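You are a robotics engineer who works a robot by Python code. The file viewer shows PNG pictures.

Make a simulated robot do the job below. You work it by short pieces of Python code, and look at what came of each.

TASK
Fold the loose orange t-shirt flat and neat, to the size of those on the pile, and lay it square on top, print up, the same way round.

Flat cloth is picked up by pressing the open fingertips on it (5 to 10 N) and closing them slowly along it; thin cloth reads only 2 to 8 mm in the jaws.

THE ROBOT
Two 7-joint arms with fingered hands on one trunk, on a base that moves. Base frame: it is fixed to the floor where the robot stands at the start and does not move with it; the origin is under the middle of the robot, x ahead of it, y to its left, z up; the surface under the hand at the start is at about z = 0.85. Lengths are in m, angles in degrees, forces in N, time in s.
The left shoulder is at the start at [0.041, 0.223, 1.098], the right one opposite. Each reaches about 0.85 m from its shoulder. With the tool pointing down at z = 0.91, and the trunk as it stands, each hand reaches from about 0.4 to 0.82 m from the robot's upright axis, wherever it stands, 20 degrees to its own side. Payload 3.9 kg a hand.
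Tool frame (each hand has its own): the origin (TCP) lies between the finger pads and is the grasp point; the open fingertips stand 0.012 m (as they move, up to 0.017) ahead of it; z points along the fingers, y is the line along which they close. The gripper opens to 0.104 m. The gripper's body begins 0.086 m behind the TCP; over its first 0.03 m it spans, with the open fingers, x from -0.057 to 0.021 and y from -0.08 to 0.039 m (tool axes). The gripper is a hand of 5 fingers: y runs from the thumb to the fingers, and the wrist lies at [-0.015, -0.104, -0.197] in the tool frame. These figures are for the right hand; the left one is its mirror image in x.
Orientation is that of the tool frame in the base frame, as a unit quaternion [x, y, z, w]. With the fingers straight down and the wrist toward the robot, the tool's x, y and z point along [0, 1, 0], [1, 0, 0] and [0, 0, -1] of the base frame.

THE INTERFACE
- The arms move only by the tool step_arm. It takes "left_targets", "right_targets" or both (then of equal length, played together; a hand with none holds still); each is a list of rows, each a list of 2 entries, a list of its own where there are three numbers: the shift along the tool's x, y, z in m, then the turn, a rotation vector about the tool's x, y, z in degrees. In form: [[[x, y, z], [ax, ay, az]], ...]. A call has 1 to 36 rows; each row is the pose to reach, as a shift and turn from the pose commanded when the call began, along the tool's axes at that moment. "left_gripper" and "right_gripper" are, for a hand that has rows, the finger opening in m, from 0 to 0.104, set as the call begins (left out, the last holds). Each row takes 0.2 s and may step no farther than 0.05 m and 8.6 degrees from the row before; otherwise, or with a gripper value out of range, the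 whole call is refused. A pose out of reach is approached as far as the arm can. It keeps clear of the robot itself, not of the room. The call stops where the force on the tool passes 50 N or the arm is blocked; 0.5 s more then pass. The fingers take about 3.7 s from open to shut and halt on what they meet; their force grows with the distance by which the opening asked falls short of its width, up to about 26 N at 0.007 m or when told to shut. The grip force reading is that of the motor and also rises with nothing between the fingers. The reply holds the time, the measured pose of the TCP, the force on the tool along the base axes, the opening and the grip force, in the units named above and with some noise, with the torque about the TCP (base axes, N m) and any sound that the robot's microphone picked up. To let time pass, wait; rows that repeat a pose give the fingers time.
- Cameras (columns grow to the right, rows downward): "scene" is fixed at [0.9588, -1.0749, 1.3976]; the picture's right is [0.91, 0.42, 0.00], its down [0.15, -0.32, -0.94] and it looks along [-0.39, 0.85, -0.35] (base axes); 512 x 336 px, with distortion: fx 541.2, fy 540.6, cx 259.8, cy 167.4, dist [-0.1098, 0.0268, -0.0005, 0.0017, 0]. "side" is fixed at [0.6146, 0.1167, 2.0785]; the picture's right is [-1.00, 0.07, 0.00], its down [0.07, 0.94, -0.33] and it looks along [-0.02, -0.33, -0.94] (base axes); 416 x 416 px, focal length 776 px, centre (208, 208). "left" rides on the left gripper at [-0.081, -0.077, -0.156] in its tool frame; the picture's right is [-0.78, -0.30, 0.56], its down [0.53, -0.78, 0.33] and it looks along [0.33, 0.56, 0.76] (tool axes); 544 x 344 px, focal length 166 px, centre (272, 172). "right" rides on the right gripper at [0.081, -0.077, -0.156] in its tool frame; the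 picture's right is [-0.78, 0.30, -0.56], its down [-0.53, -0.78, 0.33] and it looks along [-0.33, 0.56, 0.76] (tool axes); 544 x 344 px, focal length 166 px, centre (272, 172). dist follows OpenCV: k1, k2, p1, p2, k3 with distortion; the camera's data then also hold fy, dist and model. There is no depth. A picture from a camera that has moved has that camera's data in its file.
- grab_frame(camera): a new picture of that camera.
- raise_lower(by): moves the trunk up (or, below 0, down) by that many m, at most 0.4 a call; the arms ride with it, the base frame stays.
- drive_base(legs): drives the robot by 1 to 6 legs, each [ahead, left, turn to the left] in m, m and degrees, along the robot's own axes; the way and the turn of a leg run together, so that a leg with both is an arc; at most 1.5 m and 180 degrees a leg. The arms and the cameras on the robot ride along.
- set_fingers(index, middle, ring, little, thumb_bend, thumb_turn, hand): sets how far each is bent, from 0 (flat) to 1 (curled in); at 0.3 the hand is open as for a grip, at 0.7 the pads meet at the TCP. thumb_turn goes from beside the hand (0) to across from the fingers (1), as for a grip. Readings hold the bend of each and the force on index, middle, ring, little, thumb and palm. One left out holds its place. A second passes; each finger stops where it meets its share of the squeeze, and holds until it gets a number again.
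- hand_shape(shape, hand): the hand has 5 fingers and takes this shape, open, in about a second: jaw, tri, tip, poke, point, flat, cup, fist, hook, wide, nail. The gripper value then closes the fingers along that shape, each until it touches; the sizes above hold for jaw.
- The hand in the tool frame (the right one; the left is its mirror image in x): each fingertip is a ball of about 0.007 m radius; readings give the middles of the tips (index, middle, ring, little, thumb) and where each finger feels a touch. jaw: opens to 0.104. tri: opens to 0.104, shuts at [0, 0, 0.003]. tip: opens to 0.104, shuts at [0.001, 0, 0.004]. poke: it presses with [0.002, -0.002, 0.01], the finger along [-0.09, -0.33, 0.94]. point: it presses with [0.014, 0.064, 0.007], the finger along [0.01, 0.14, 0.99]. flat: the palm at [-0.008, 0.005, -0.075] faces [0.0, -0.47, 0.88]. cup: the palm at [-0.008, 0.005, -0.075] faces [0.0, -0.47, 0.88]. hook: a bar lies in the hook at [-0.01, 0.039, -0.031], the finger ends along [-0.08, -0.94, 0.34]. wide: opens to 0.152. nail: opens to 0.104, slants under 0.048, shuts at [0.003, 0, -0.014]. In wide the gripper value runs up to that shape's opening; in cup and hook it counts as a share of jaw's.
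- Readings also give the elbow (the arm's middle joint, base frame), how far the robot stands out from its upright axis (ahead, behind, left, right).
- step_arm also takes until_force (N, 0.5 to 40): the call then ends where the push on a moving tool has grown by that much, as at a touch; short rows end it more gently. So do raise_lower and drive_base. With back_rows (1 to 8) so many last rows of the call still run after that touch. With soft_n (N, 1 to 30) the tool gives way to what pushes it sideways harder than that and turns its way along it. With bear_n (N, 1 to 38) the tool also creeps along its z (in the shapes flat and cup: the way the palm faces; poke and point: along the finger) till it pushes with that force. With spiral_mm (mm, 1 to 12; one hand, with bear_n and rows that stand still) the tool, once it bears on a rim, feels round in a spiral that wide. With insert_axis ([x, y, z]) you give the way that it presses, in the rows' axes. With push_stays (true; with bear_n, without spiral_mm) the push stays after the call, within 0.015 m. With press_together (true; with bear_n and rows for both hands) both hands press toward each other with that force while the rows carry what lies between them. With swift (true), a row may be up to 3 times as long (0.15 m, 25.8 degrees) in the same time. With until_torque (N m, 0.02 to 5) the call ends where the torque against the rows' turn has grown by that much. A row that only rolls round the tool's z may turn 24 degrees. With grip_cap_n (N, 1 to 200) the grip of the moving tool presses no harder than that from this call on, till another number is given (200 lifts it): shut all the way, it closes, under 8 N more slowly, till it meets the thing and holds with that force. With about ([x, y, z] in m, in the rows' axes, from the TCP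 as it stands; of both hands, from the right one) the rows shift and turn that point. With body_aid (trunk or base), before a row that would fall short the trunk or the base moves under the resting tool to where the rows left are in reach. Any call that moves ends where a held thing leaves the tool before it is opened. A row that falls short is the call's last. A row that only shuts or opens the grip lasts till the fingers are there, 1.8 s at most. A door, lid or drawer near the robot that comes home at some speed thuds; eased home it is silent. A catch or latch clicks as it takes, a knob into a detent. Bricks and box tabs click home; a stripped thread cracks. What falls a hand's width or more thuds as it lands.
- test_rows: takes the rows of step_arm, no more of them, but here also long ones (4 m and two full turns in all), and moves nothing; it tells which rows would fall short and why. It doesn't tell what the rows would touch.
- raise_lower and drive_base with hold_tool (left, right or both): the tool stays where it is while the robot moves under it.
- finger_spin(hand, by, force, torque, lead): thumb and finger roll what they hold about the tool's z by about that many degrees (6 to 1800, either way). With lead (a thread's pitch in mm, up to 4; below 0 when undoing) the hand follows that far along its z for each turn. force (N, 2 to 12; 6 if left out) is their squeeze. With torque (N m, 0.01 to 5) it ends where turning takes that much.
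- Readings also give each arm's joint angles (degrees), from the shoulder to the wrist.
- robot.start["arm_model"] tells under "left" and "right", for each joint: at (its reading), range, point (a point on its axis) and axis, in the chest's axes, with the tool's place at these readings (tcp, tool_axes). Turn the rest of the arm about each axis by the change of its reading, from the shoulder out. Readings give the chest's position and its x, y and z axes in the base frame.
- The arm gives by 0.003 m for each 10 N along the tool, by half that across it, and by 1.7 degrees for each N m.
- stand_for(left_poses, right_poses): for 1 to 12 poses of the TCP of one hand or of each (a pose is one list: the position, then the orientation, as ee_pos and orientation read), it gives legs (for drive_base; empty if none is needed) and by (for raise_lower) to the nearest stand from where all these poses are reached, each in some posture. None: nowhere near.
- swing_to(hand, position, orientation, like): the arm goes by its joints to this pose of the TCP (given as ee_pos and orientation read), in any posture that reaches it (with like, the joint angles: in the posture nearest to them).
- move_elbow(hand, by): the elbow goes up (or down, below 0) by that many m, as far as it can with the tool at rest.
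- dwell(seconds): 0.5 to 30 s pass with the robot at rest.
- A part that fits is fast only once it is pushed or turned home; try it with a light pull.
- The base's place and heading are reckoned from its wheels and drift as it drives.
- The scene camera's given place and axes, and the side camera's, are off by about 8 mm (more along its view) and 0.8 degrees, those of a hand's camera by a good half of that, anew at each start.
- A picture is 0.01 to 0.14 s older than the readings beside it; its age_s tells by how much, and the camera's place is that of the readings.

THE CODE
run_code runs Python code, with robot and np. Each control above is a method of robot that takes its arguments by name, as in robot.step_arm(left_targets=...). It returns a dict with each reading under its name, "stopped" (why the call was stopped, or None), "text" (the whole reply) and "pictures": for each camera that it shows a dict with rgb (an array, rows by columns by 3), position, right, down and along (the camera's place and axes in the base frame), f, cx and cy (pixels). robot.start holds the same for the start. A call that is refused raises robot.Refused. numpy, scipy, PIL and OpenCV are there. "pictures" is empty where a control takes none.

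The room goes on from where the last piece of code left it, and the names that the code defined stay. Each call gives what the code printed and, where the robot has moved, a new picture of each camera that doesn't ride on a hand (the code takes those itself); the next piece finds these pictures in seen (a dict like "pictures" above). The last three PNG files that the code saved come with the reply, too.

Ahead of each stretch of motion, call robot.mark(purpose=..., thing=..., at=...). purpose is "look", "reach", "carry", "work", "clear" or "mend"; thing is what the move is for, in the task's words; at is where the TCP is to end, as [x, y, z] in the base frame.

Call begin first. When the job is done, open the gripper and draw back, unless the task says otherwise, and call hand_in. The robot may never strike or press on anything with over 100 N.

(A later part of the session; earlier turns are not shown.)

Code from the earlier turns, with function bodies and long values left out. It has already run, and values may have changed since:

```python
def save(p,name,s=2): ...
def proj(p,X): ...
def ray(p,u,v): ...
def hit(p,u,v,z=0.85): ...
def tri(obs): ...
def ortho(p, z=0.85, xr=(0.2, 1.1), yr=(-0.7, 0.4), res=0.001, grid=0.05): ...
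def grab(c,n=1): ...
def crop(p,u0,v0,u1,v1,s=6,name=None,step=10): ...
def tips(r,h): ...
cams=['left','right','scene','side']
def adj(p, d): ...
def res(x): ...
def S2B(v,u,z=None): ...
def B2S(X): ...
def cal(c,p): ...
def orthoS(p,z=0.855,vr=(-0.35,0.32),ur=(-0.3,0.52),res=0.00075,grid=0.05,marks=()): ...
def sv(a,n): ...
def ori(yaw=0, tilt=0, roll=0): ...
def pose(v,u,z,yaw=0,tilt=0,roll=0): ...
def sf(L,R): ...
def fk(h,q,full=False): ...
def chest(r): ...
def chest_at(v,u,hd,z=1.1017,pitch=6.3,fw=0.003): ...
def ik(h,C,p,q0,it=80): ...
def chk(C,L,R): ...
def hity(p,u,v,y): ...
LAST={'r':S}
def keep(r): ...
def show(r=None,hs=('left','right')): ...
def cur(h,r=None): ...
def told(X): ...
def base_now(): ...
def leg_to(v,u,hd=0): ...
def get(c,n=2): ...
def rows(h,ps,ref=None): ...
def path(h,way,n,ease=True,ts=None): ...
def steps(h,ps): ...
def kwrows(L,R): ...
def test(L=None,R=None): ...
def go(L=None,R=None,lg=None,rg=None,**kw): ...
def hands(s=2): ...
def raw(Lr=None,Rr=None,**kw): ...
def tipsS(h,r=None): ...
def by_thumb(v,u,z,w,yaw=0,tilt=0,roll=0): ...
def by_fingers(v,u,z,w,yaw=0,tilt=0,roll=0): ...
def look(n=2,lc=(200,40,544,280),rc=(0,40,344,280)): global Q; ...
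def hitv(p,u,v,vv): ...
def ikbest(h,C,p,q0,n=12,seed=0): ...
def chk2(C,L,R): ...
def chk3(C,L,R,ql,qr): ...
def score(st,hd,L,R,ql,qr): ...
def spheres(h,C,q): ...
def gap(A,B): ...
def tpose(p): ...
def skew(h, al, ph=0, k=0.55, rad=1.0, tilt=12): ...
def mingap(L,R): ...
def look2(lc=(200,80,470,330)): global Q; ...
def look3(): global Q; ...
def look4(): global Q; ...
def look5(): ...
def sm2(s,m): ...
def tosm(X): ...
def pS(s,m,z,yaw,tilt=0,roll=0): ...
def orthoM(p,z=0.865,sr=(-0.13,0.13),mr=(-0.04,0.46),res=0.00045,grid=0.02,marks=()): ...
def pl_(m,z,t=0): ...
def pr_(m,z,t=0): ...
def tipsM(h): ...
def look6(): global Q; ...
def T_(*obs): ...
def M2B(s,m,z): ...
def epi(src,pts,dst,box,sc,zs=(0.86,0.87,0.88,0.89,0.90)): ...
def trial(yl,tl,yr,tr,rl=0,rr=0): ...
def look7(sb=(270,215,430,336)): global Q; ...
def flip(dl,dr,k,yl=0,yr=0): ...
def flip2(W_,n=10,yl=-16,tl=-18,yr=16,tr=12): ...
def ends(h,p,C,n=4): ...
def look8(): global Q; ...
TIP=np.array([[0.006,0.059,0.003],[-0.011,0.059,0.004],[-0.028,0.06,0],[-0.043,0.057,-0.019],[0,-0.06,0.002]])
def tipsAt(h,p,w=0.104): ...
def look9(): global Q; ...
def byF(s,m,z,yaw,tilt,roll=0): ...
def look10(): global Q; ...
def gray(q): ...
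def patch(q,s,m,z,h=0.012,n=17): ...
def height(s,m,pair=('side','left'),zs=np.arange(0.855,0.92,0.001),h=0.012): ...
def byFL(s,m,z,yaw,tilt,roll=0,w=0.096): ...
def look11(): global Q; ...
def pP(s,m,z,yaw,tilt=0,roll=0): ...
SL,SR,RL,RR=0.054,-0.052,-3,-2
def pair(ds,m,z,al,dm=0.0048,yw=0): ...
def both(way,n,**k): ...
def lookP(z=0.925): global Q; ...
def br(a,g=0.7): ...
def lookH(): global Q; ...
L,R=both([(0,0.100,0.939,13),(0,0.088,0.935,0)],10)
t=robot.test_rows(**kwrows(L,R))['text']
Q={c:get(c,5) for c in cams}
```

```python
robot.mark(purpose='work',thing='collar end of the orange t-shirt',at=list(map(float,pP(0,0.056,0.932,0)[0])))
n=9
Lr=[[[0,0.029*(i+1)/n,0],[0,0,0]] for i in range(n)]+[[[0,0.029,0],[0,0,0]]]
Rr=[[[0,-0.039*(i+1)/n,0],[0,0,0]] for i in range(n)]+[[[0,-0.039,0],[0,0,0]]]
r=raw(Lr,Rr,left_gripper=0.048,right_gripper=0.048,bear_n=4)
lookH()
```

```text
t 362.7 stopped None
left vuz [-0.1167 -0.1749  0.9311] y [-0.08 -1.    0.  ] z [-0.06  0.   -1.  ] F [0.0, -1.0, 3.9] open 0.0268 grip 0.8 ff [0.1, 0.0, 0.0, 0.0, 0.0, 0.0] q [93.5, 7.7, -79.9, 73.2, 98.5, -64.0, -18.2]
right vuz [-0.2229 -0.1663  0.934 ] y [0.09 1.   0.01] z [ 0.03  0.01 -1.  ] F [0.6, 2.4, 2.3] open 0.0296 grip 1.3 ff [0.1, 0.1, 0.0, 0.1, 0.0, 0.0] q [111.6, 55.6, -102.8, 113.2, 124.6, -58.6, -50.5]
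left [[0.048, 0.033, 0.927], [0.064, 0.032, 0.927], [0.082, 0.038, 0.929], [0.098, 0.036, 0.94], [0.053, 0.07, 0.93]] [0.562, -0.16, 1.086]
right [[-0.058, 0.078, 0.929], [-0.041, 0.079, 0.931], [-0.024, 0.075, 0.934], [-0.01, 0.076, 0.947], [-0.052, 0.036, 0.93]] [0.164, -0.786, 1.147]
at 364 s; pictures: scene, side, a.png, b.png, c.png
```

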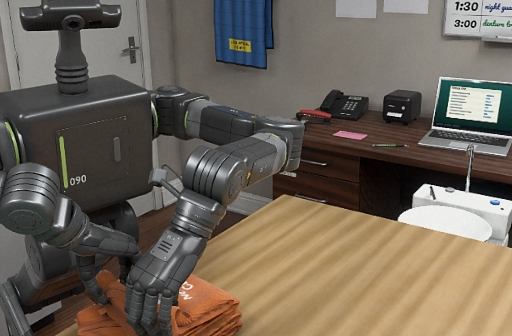

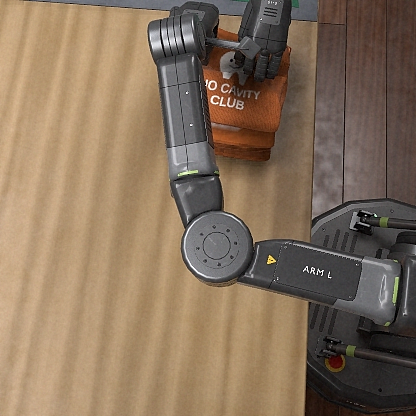

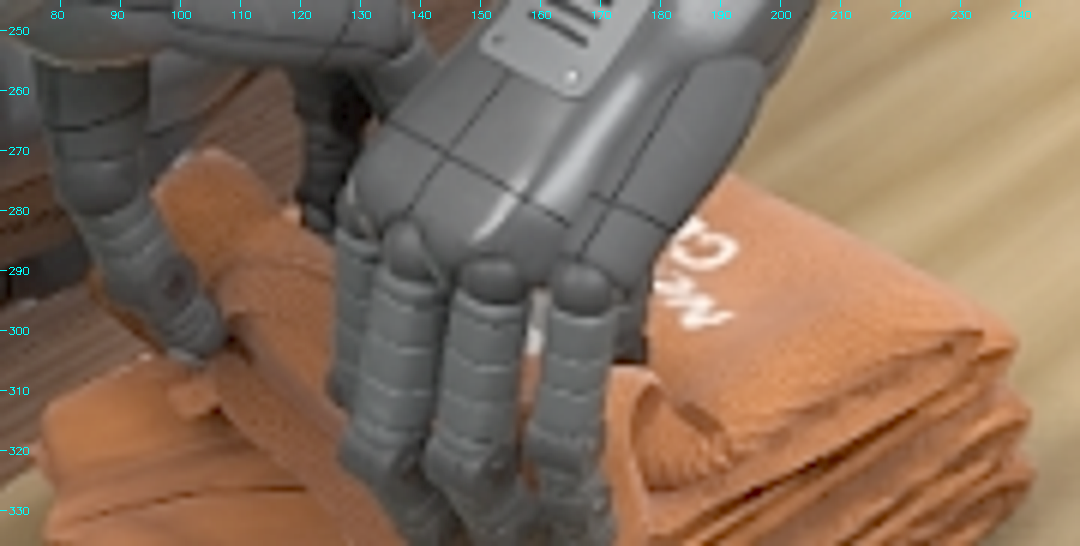

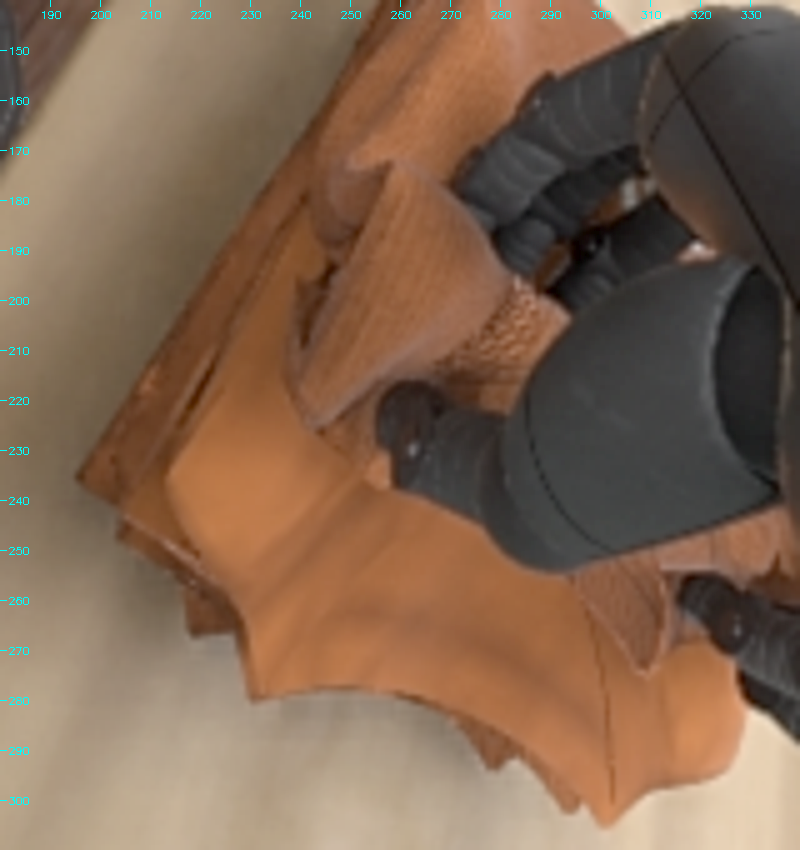

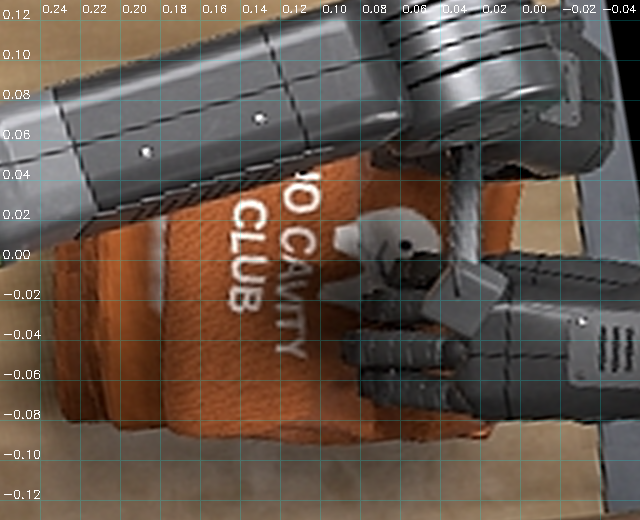

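```python
r=keep(robot.dwell(seconds=0.5));show(r)
for h in('left','right'): print(h,tosm(cur(h)[0]),np.round(tipsM(h),3).tolist(),r[h+'_mean force'])
Q={c:get(c,5) for c in cams}
sv(br(crop(Q['scene'],70,245,250,336,6,step=10)),'a.png')
sv(np.hstack([br(crop(Q['left'],200,60,500,344,2,step=0)),br(crop(Q['right'],130,60,430,344,2,step=0))]),'b.png')
sv(np.hstack([orthoM(Q['side'],z=0.925,mr=(-0.06,0.26),sr=(-0.13,0.13),res=0.0005),orthoM(Q['left'],z=0.925,mr=(-0.06,0.26),sr=(-0.13,0.13),res=0.0005)]),'c.png')
```

```text
t 364.1 stopped None
left vuz [-0.1167 -0.175   0.9317] y [-0.08 -1.    0.  ] z [-0.06  0.   -1.  ] F [-0.1, -1.1, 4.7] open 0.0212 grip 0.8 ff [0.1, 0.0, 0.0, 0.0, 0.0, 0.0] q [93.5, 7.7, -79.8, 73.2, 98.5, -64.0, -18.2]
right vuz [-0.2229 -0.1662  0.9339] y [0.09 1.   0.01] z [ 0.03  0.01 -1.  ] F [0.7, 2.2, 2.4] open 0.0304 grip 0.8 ff [0.0, 0.0, 0.0, 0.0, 0.0, 0.0] q [111.6, 55.6, -102.8, 113.2, 124.6, -58.6, -50.5]
left [0.0542 0.0542 0.9317] [[0.048, 0.035, 0.927], [0.065, 0.034, 0.927], [0.081, 0.039, 0.929], [0.098, 0.038, 0.942], [0.053, 0.071, 0.93]] [0.05, -1.03, 4.85]
right [-0.0523  0.0537  0.9339] [[-0.058, 0.077, 0.93], [-0.041, 0.079, 0.931], [-0.025, 0.073, 0.934], [-0.009, 0.075, 0.948], [-0.052, 0.034, 0.93]] [0.65, 2.1, 2.31]
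at 364 s; pictures: scene, side, a.png, b.png, c.png
```

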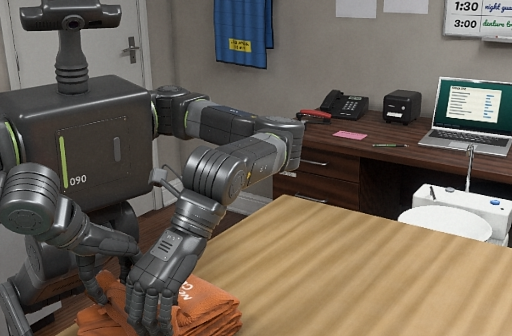

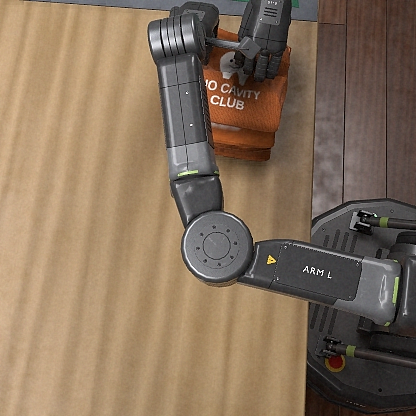

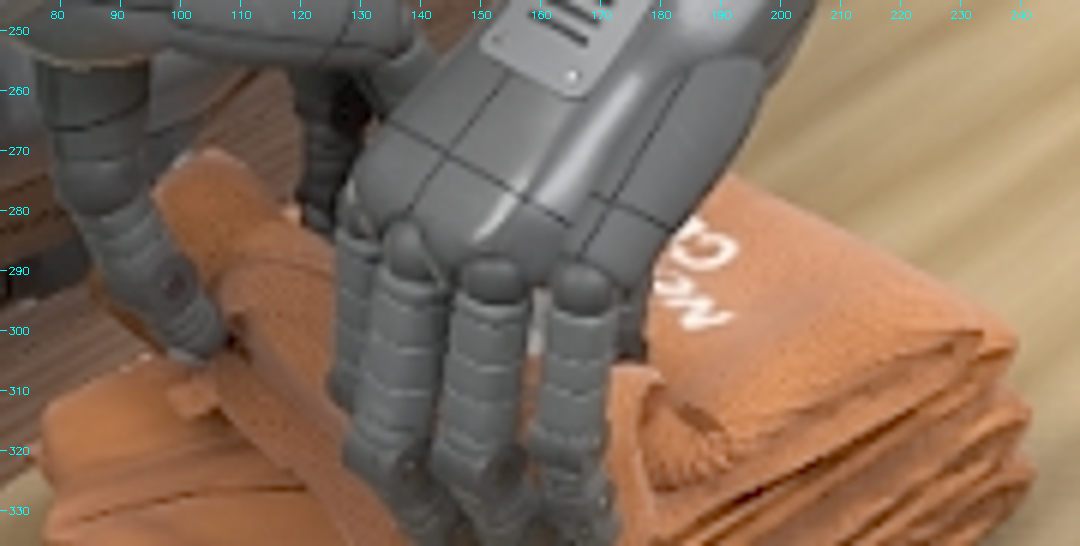

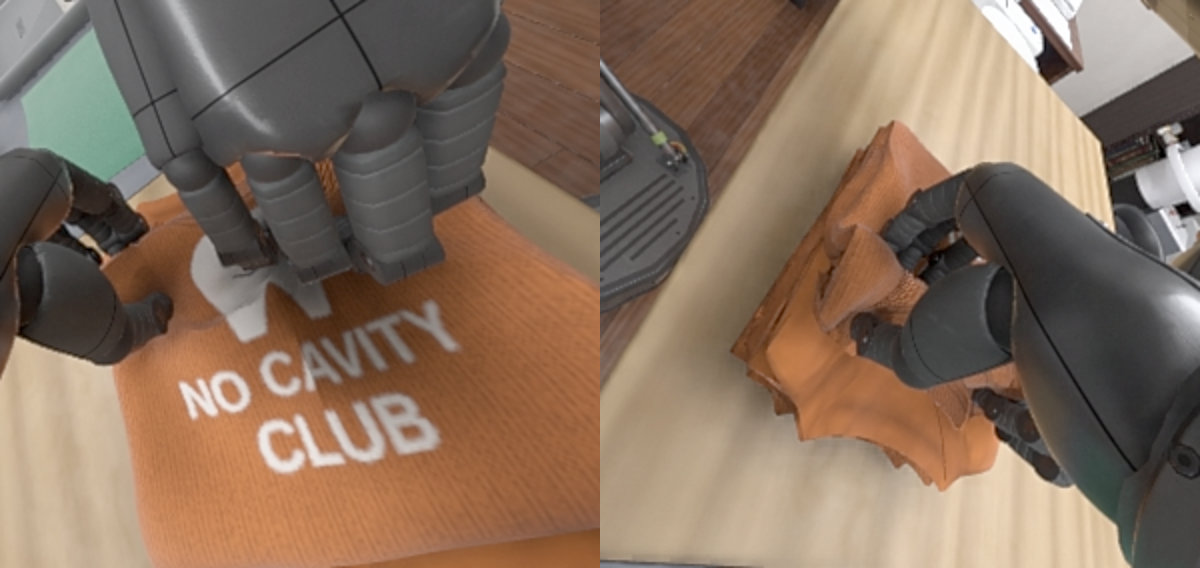

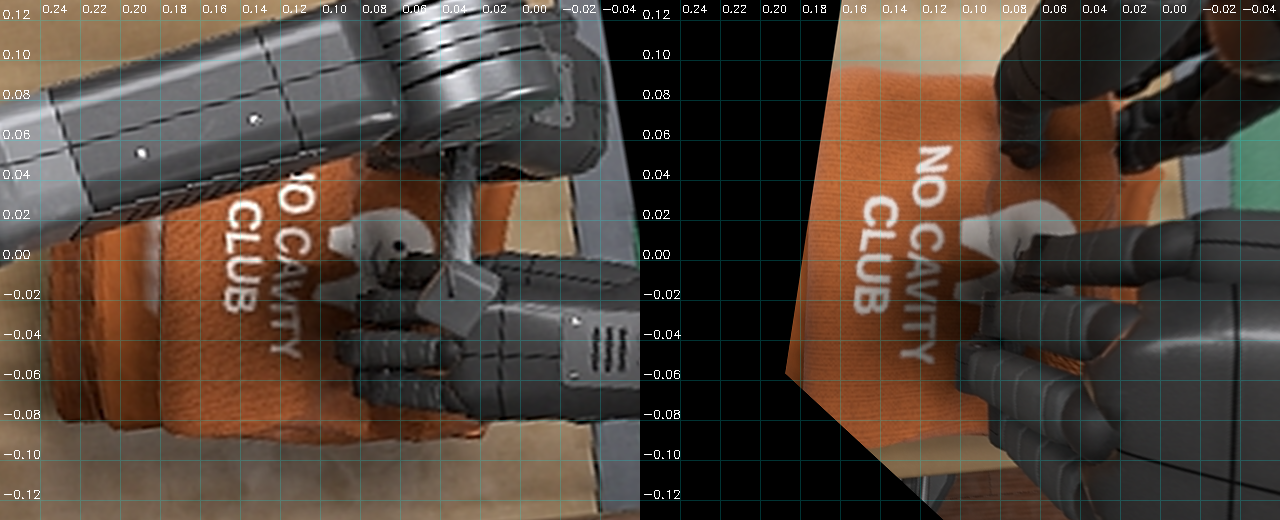

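```python
robot.mark(purpose='mend',thing='collar end of the orange t-shirt',at=list(map(float,pP(0,0.056,0.932,0)[0])))
n=9
Lr=[[[0,-0.003*(i+1)/n,0],[0,0,0]] for i in range(n)]
Rr=[[[0,0.001*(i+1)/n,0],[0,0,0]] for i in range(n)]
r=raw(Lr,Rr,left_gripper=0.06,right_gripper=0.06,bear_n=5)
def lookF():
    global Q
    Q={c:get(c,5) for c in cams}
    sv(br(crop(Q['scene'],70,245,250,336,6,step=10)),'a.png')
    sv(np.hstack([br(crop(Q['left'],200,60,500,344,2,step=0)),br(crop(Q['right'],130,60,430,344,2,step=0))]),'b.png')
    sv(orthoM(Q['side'],z=0.925,mr=(-0.06,0.26),sr=(-0.13,0.13),res=0.00035),'c.png')
    for h in('left','right'): print(h,tosm(cur(h)[0]),np.round(tipsM(h),3).tolist(),LAST['r'][h+'_elbow'])
lookF()
```

```text
t 367.5 stopped None
left vuz [-0.1167 -0.1719  0.9298] y [-0.08 -1.   -0.01] z [-0.05  0.01 -1.  ] F [0.0, 0.6, 6.0] open 0.0436 grip 0.5 ff [0.0, 0.0, 0.0, 0.1, 0.1, 0.0] q [93.3, 8.1, -79.9, 73.7, 98.4, -64.1, -18.1]
right vuz [-0.2227 -0.1655  0.9308] y [0.09 1.   0.01] z [ 0.04  0.01 -1.  ] F [0.9, 0.9, 4.0] open 0.0596 grip 0.0 ff [0.0, 0.0, 0.1, 0.0, 0.0, 0.0] q [111.1, 55.6, -102.8, 113.2, 124.4, -58.2, -50.7]
left [0.0539 0.0572 0.9298] [[0.048, 0.03, 0.926], [0.064, 0.029, 0.926], [0.081, 0.035, 0.928], [0.098, 0.033, 0.94], [0.053, 0.09, 0.927]] [0.562, -0.158, 1.085]
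right [-0.0522  0.0544  0.9308] [[-0.058, 0.092, 0.927], [-0.042, 0.091, 0.928], [-0.025, 0.093, 0.931], [-0.01, 0.094, 0.945], [-0.052, 0.016, 0.927]] [0.164, -0.786, 1.145]
at 368 s; pictures: scene, side, a.png, b.png, c.png
```

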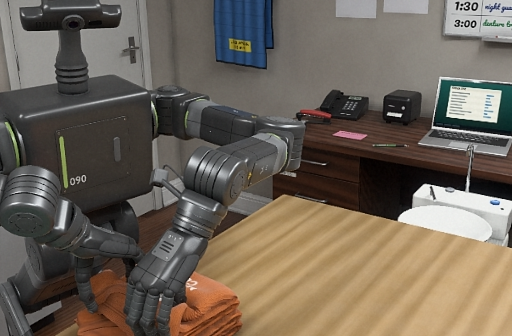

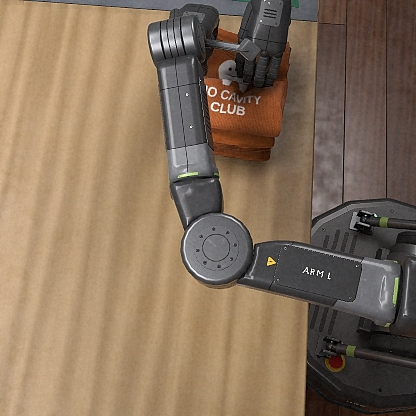

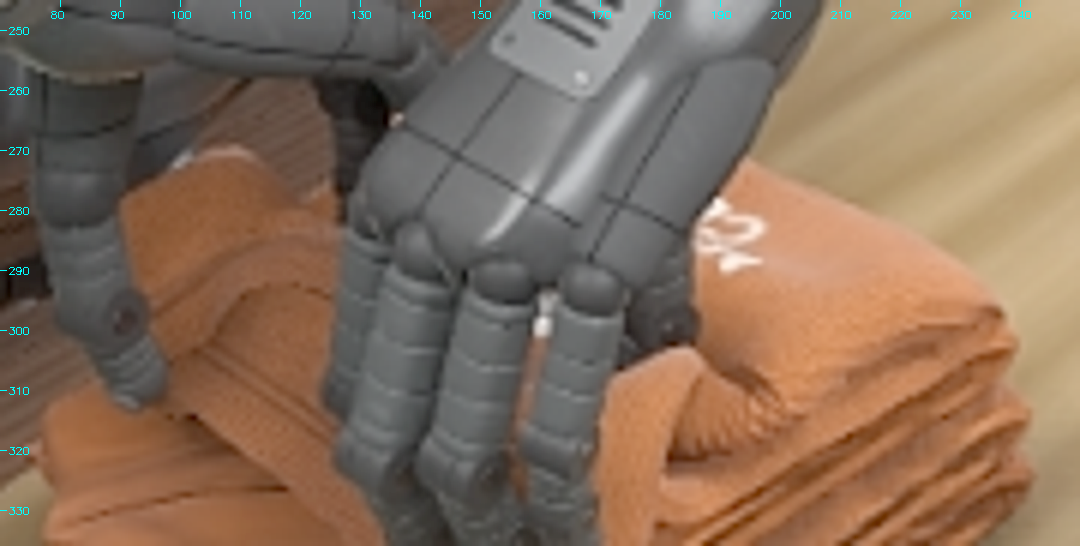

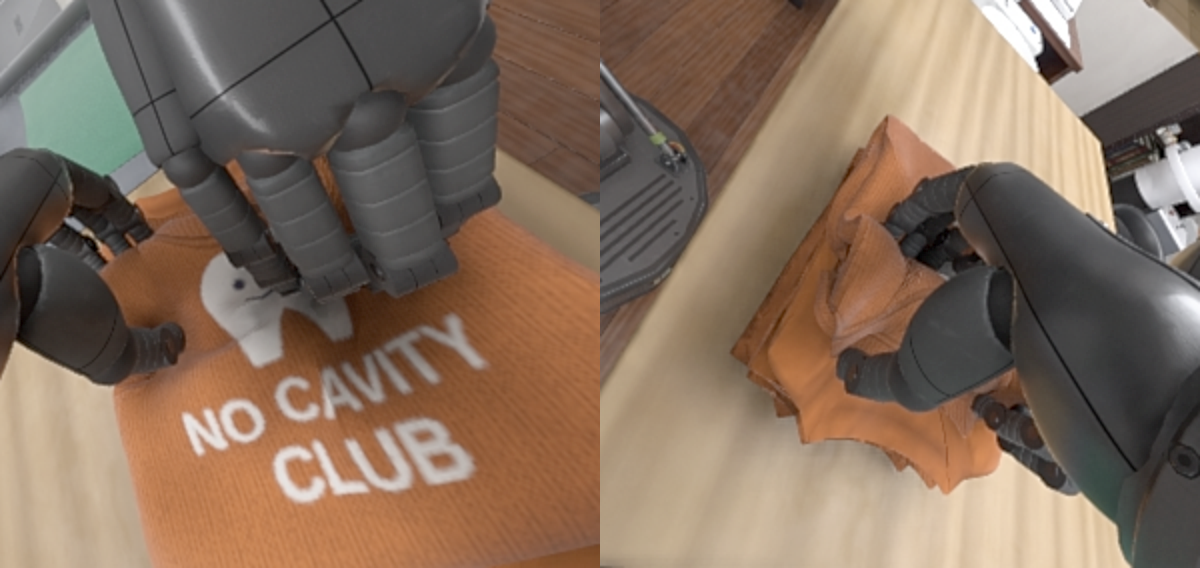

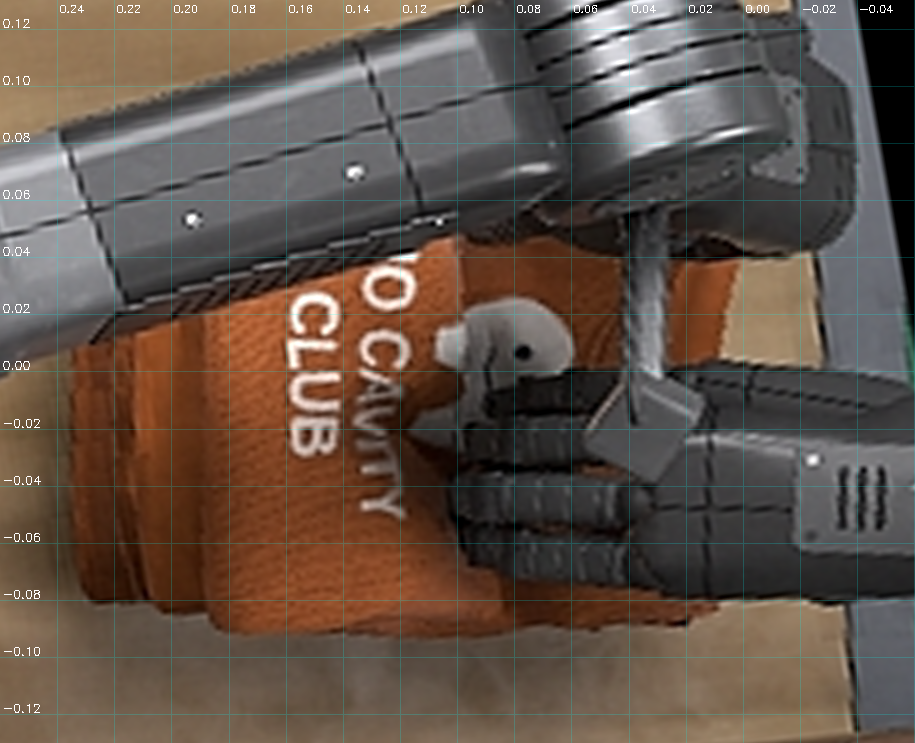

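```python
robot.mark(purpose='clear',thing='orange t-shirt on the pile',at=list(map(float,pP(0,0.07,1.01,0)[0])))
L=path('left',[pS(0.054,0.058,0.965,-90,0,RL),pS(0.06,0.11,1.01,-90,0,RL)],9);R=path('right',[pS(-0.052,0.0544,0.965,90,0,RR),pS(-0.055,0.03,1.01,90,0,RR)],9)
print(steps('left',L),steps('right',R),mingap(L,R));t=robot.test_rows(**kwrows(L,R))['text'];print(t[:40])
if t.startswith('every row') and min(mingap(L,R))>0.012:
    r=go(L,R,lg=0.06,rg=0.06)
    lookF()
```

```text
(np.float64(0.015), np.float64(0.1)) (np.float64(0.011), np.float64(0.3)) [0.027, 0.027, 0.027, 0.028, 0.031, 0.031, 0.032, 0.035, 0.039]
every row is in reach
left fingertips at
t 369.9 stopped None
left vuz [-0.1058 -0.1192  1.0075] y [-0.09 -1.    0.  ] z [-0.05  0.   -1.  ] F [0.1, 0.0, -0.2] open 0.0596 grip 0.1 ff [0.0, 0.0, 0.0, 0.1, 0.0, 0.1] q [99.6, 15.4, -74.9, 78.1, 104.1, -71.9, -18.5]
right vuz [-0.2274 -0.1887  1.0082] y [ 0.09  1.   -0.01] z [ 0.03 -0.01 -1.  ] F [0.1, 0.3, -0.2] open 0.0604 grip 0.0 ff [0.0, 0.0, 0.1, 0.1, 0.1, 0.0] q [119.2, 57.0, -98.3, 109.6, 131.0, -69.8, -49.4]
left joints allow a turn about the tool's z of: [60.0, -160.0]
right joints allow a turn about the tool's z of: [220.0, -140.0]
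left [0.0602 0.1107 1.0075] [[0.053, 0.074, 1.004], [0.071, 0.073, 1.003], [0.087, 0.074, 1.006], [0.104, 0.07, 1.017], [0.06, 0.148, 1.004]] [0.572, -0.117, 1.121]
right [-0.0548  0.0308  1.0082] [[-0.061, 0.068, 1.004], [-0.043, 0.068, 1.004], [-0.028, 0.069, 1.008], [-0.013, 0.07, 1.022], [-0.055, -0.008, 1.006]] [0.149, -0.785, 1.17]
at 370 s; pictures: scene, side, a.png, b.png, c.png
```

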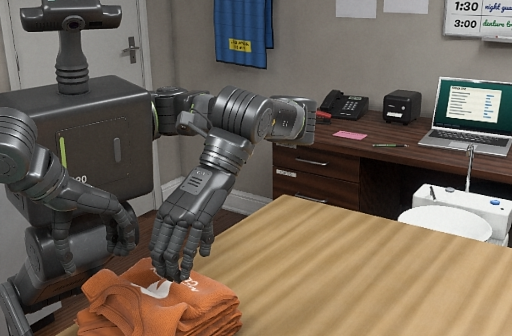

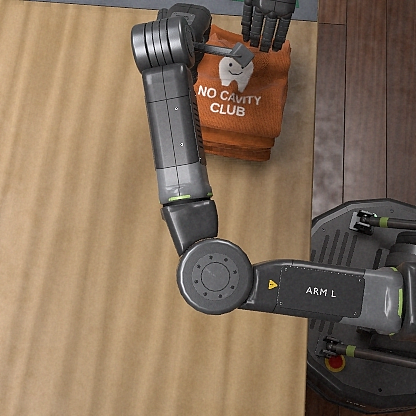

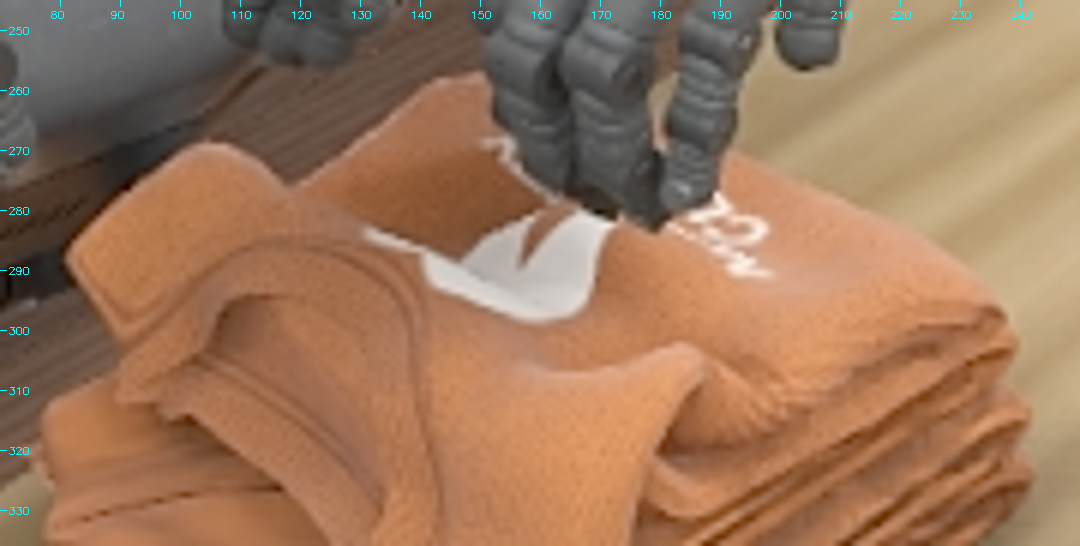

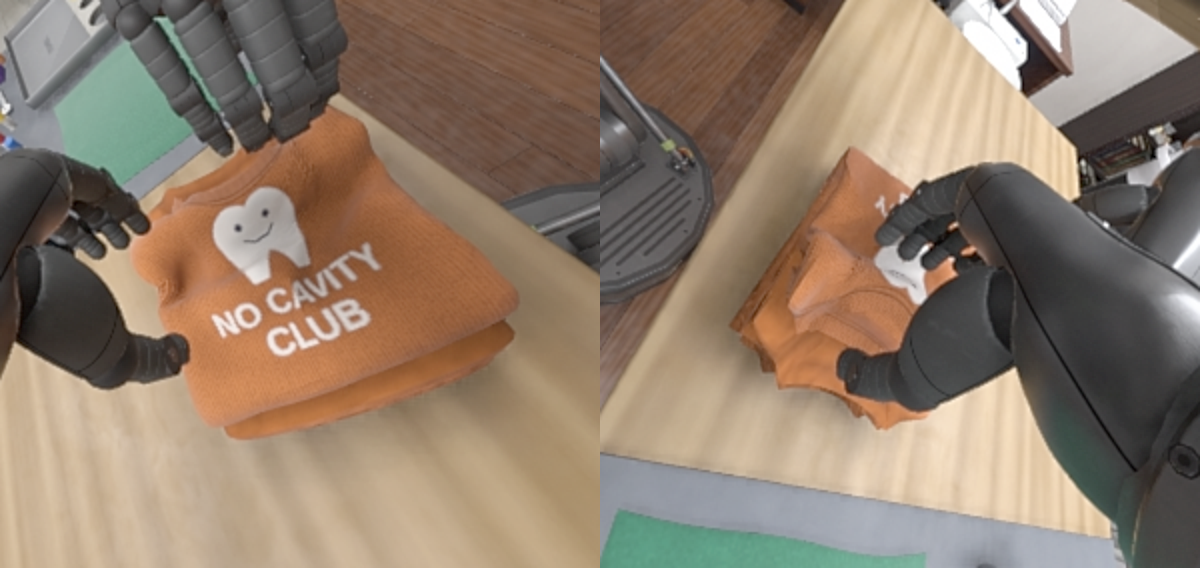

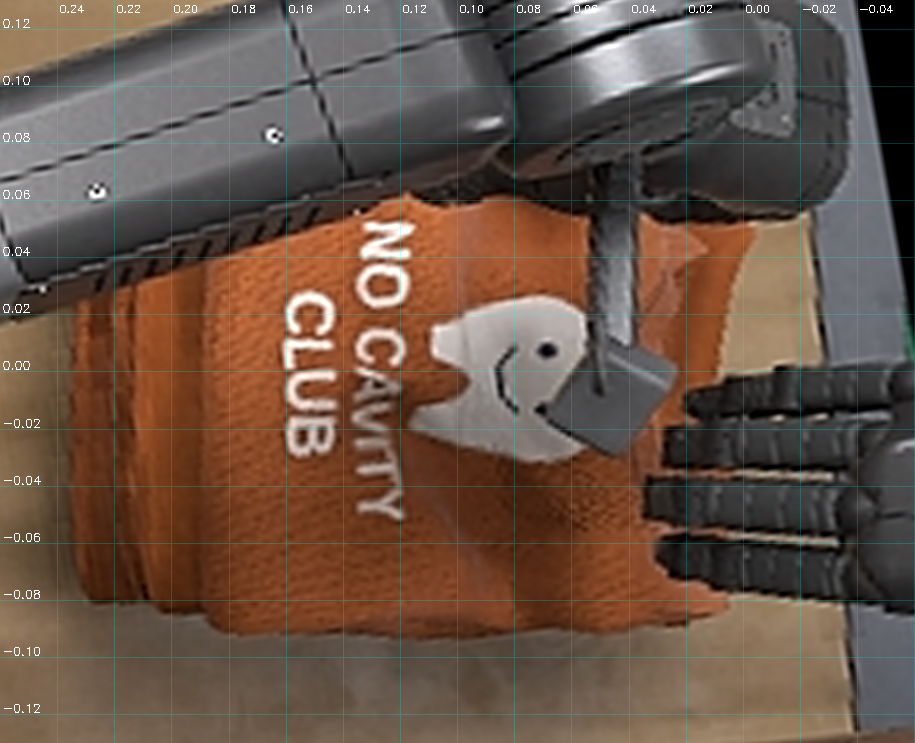

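```python
Q={c:get(c,8) for c in cams}
sv(br(crop(Q['right'],190,125,330,285,7,step=10)),'a.png')
sv(br(crop(Q['left'],255,100,470,290,5,step=10)),'b.png')
sv(br(crop(Q['scene'],70,250,250,336,7,step=10)),'c.png')
for m in(0.16,0.135,0.115,0.1,0.085,0.07):
    print(m,[height(s,m,zs=np.arange(0.91,0.97,0.001)) for s in(0.04,0.02,0,-0.02,-0.04)])
```

```text
0.16 [(0.92, 0.2), (0.925, 0.83), (0.928, 0.86), (0.931, 0.96), (0.931, 0.95)]
0.135 [(0.94, 0.6), (0.93, 0.63), (0.932, 0.86), (0.929, 0.92), (0.933, 0.83)]
0.115 [(0.962, 0.87), (0.94, 0.89), (0.935, 0.95), (0.926, 0.97), (0.931, 0.86)]
0.1 [(0.962, 0.94), (0.943, 0.94), (0.927, 0.91), (0.924, 0.98), (0.922, 0.77)]
0.085 [(0.946, 0.94), (0.937, 0.87), (0.915, 0.9), (0.916, 0.95), (0.922, 0.97)]
0.07 [(0.969, 0.29), (0.929, 0.63), (0.91, 0.69), (0.91, 0.82), (0.922, 0.91)]
at 370 s; pictures: a.png, b.png, c.png
```

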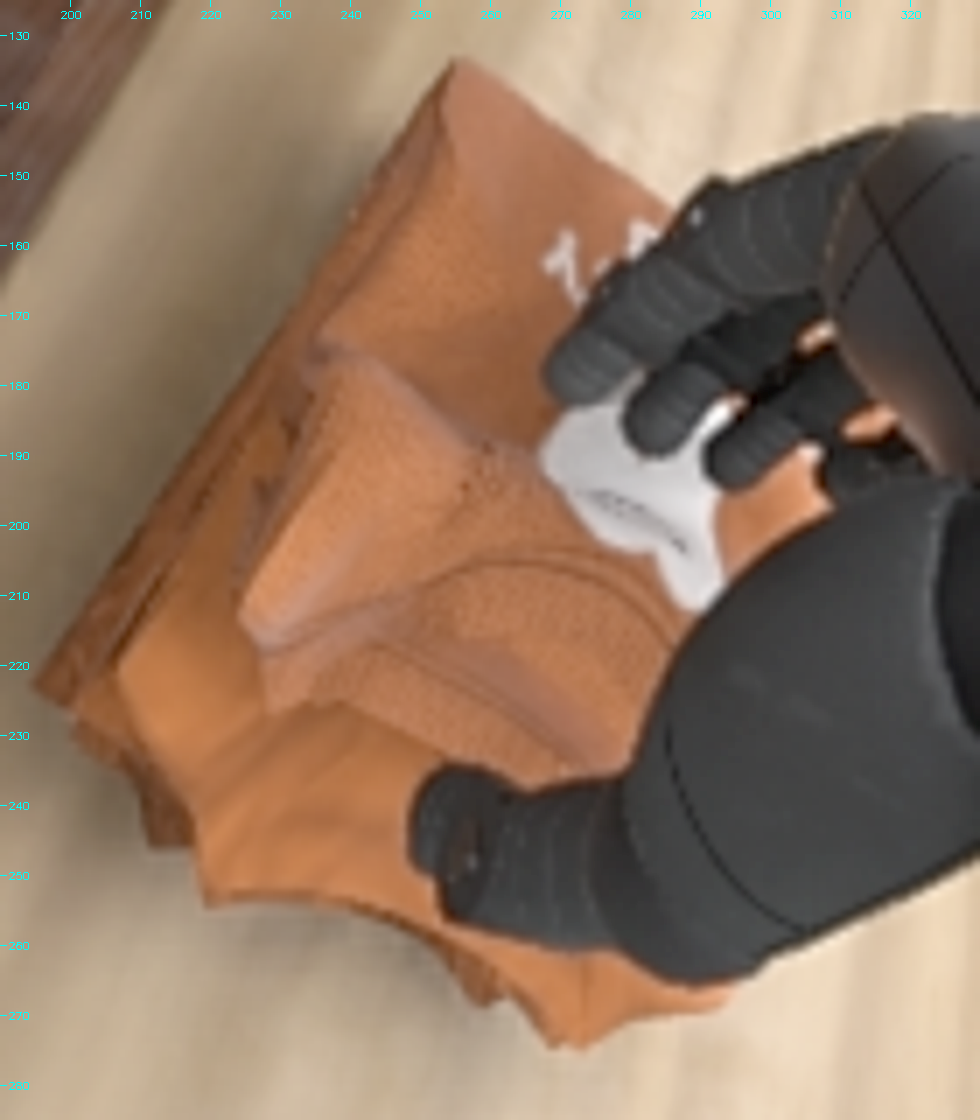

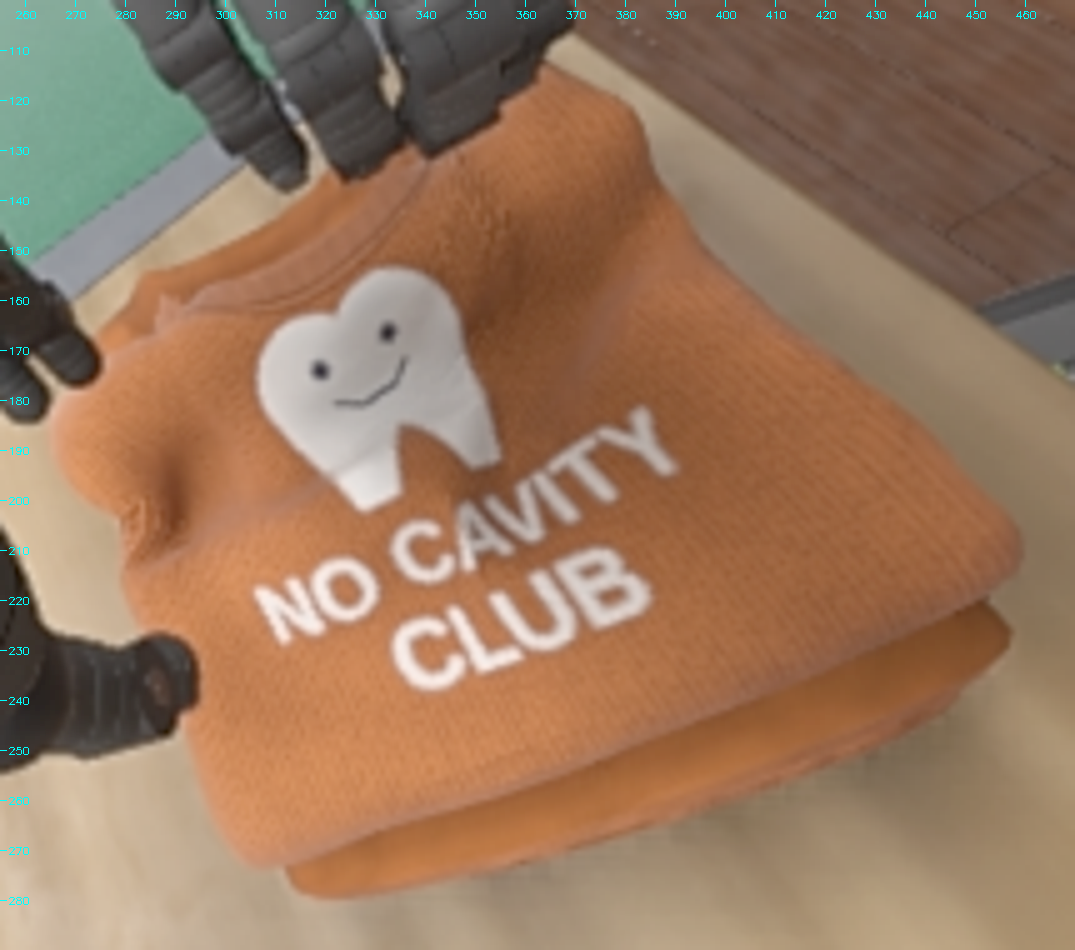

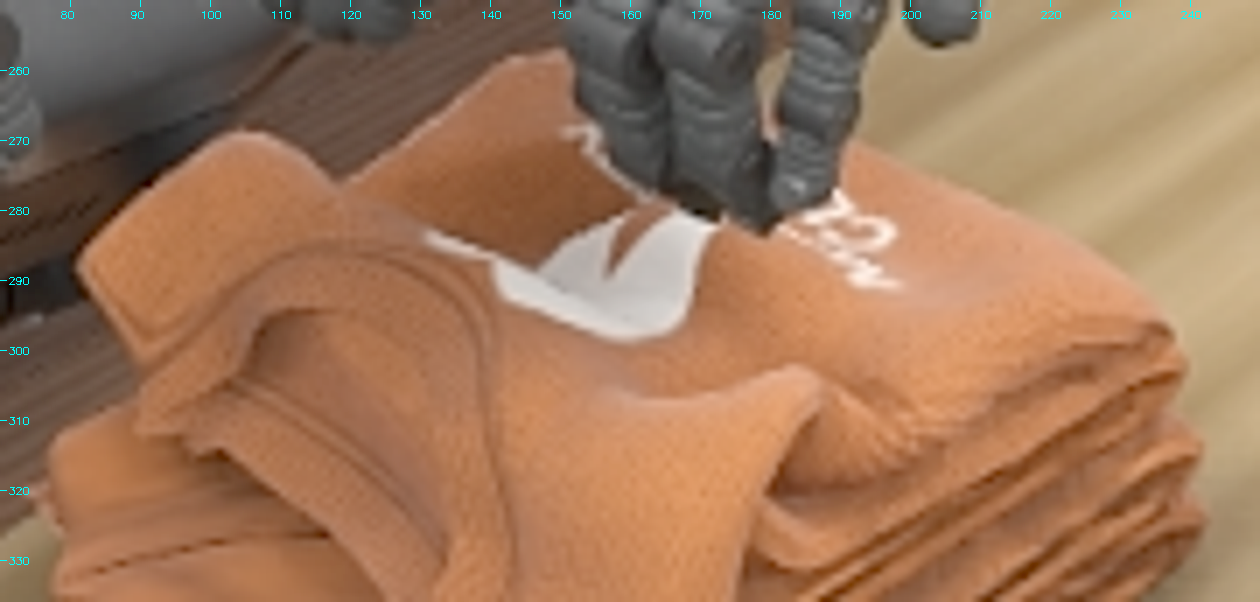

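```python
for nm,obs in [('near shoulder',[('scene',81,288),('right',224,213)]),('near shoulder',[('scene',81,288),('right',224,213),('left',364,112)]),('near collar pt',[('scene',89.5,312),('right',228.5,227)]),('near arch',[('scene',104,269),('right',241,177)]),('near arch',[('scene',104,269),('left',382,123)]),('far arch',[('scene',184,302.5),('left',267,189)]),('eye L',[('left',319,174),('side',230,70.5)]),('tooth root near',[('left',353,192),('side',243,92)]),('near fold corner',[('right',255,133.5),('left',458,210)]),('far fold corner',[('scene',236,297),('left',305,271)]),('collar front',[('scene',118,285.5),('right',266,203)])]:
    print(nm,end=' ');T_(*obs)
print(TIP)
crop(Q['side'],185,10,305,170,6,'a.png',step=10);
for s,m in[(0.0,0.07),(0.0,0.06),(-0.02,0.06),(0,0.09),(-0.02,0.09)]: print(s,m,height(s,m,pair=('left','right'),zs=np.arange(0.91,0.97,0.001)),height(s,m,pair=('left','scene'),zs=np.arange(0.91,0.97,0.001)))
```

```text
near shoulder [-0.0817  0.0177  0.9507] [[-0.5, 0.3], [0.6, -0.6]]
near shoulder [-0.0856  0.0225  0.9449] [[1.2, 1.4], [-2.0, -4.8], [-4.4, -1.6]]
near collar pt [-0.0586  0.0122  0.9204] [[-0.6, 0.4], [0.6, -0.6]]
near arch [-0.0862  0.0662  0.9609] [[0.1, -0.1], [-0.1, 0.1]]
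near arch [-0.088   0.0674  0.9593] [[0.2, 0.1], [0.1, -0.3]]
far arch [0.0842 0.0714 0.9679] [[-4.0, -0.1], [-1.1, 3.6]]
eye L [0.017  0.001  0.7877] [[1.6, 0.0], [-1.5, -1.3]]
tooth root near [-0.0191  0.1129  0.9192] [[0.9, -0.8], [-0.9, 0.1]]
near fold corner [-0.0901  0.1781  0.9264] [[0.1, 0.4], [1.1, -0.0]]
far fold corner [0.0884 0.1788 0.9224] [[-0.8, 0.3], [-0.3, 1.0]]
collar front [-0.0351  0.0547  0.9567] [[0.3, -0.3], [-0.3, 0.3]]
[[ 0.006  0.059  0.003]
 [-0.011  0.059  0.004]
 [-0.028  0.06   0.   ]
 [-0.043  0.057 -0.019]
 [ 0.    -0.06   0.002]]
0.0 0.07 (0.955, 0.78) (0.956, 0.66)
0.0 0.06 (0.954, 0.88) (0.957, 0.92)
-0.02 0.06 (0.956, 0.86) (0.957, 0.8)
0 0.09 (0.937, 0.68) (0.913, 0.59)
-0.02 0.09 (0.928, 0.75) (0.916, 0.62)
at 370 s; pictures: a.png
```

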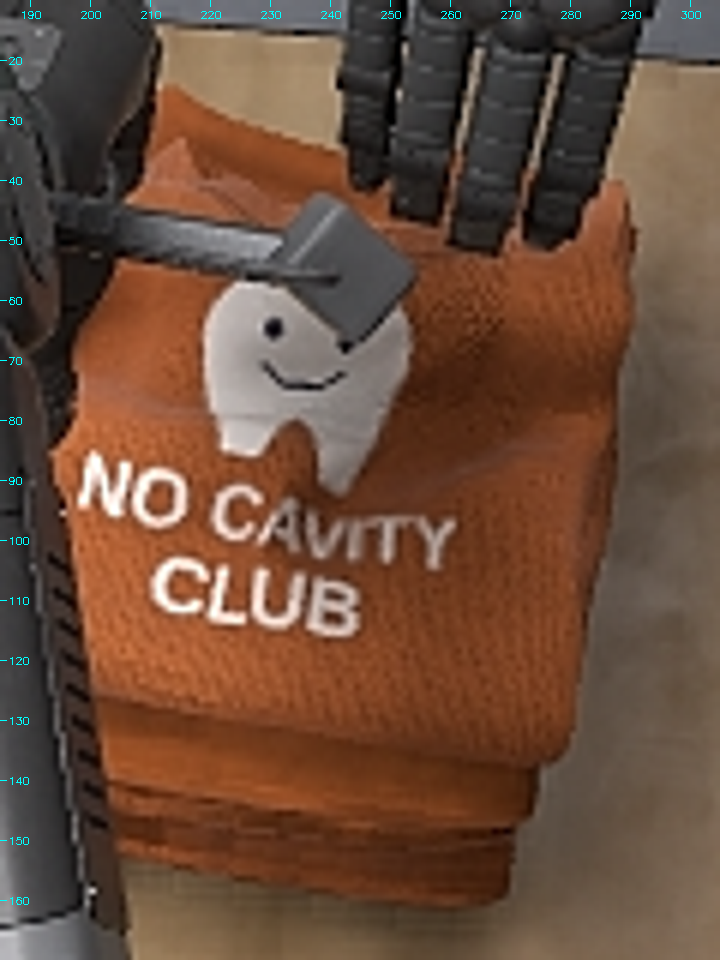

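```python
for uv in[(227,195),(224,208),(231,185)]: print(uv,[np.round(tosm(hit(Q['right'],*uv,z)),3).tolist() for z in(0.912,0.925)])
for uv in[(97,313),(102,315)]: print(uv,[np.round(tosm(hit(Q['scene'],*uv,z)),3).tolist() for z in(0.912,0.92)])
def camR(p): return tosm(p[0]+p[1]@np.array([0.081,-0.077,-0.156]))
for rl in(-30,30):
    p=pS(-0.11,0.03,0.965,90,0,rl);print(rl,camR(p),tipsAt('right',p).round(3).tolist())
for cand in[pS(-0.115,0.03,0.96,90,0,30),pS(-0.115,0.03,0.96,90,0,-30),pS(-0.12,0.02,0.955,70,10,-30),pS(-0.12,0.02,0.955,70,10,30)]:
    R=path('right',[cand],8);t=robot.test_rows(**kwrows(None,R))['text'];print(np.round(camR(cand),3),t[:200].split('\n')[0])
```

```text
(227, 195) [[-0.08, 0.054, 0.912], [-0.083, 0.049, 0.925]]
(224, 208) [[-0.075, 0.034, 0.912], [-0.078, 0.03, 0.925]]
(231, 185) [[-0.082, 0.071, 0.912], [-0.085, 0.065, 0.925]]
(97, 313) [[-0.059, 0.026, 0.912], [-0.048, 0.019, 0.92]]
(102, 315) [[-0.048, 0.027, 0.912], [-0.038, 0.021, 0.92]]
-30 [-0.2581 -0.047   1.0596] [[-0.114, 0.089, 0.959], [-0.098, 0.089, 0.967], [-0.086, 0.09, 0.979], [-0.082, 0.087, 1.003], [-0.109, -0.03, 0.963]]
30 [-0.1021 -0.047   1.1406] [[-0.117, 0.089, 0.965], [-0.102, 0.089, 0.956], [-0.086, 0.09, 0.951], [-0.063, 0.087, 0.96], [-0.111, -0.03, 0.963]]
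[-0.107 -0.047  1.136] every row is in reach
[-0.263 -0.047  1.055] every row is in reach
[-0.291 -0.016  1.035] right hand would fall short: row 7, 8 (row 7: joint 4 at its end (1 is at the shoulder); short by 0.01 m and 4.0 degrees; the last pose is in reach with the trunk moved by 0.1 m; with body_aid the rob
[-0.149 -0.083  1.115] every row is in reach
at 370 s; pictures: scene, side
```

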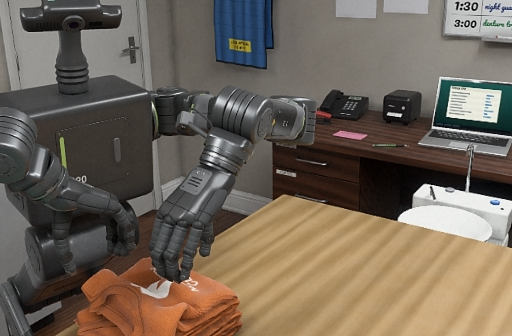

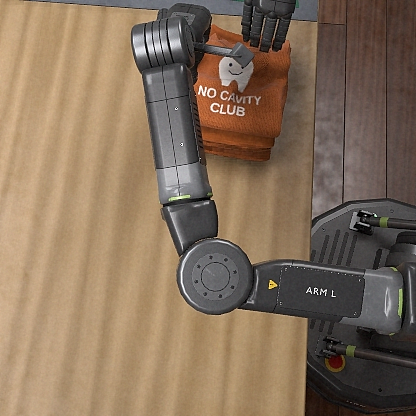

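```python
LH=byFL(-0.052,0.143,0.945,-90,5,-5,w=0.104);LH2=byFL(-0.052,0.143,0.932,-90,5,-5,w=0.104)
RH=byF(-0.061,0.075,0.985,90,0,4)
robot.mark(purpose='reach',thing='orange t-shirt on the pile',at=list(map(float,LH2[0])))
L=path('left',[byFL(0.03,0.135,1.0,-90,3,-4,w=0.104),byFL(-0.045,0.143,0.975,-90,5,-5,w=0.104),LH,LH2],14)
R=path('right',[byF(-0.055,0.07,1.003,90,0,0),RH],14)
print(steps('left',L),steps('right',R),mingap(L,R));t=robot.test_rows(**kwrows(L,R))['text'];print(t[:40])
print(tipsAt('left',LH2).round(3).tolist(),tipsAt('right',RH).round(3).tolist())
```

```text
(np.float64(0.023), np.float64(0.7)) (np.float64(0.004), np.float64(0.8)) [0.041, 0.045, 0.052, 0.06, 0.069, 0.075, 0.077, 0.072, 0.066, 0.064, 0.064, 0.065, 0.067, 0.068]
every row is in reach
left fingertips at
[[-0.069, 0.143, 0.934], [-0.052, 0.143, 0.932], [-0.035, 0.142, 0.935], [-0.018, 0.147, 0.952], [-0.063, 0.262, 0.925]] [[-0.078, 0.075, 0.987], [-0.061, 0.075, 0.985], [-0.044, 0.076, 0.988], [-0.028, 0.073, 1.006], [-0.072, -0.044, 0.988]]
at 370 s; pictures: scene, side
```

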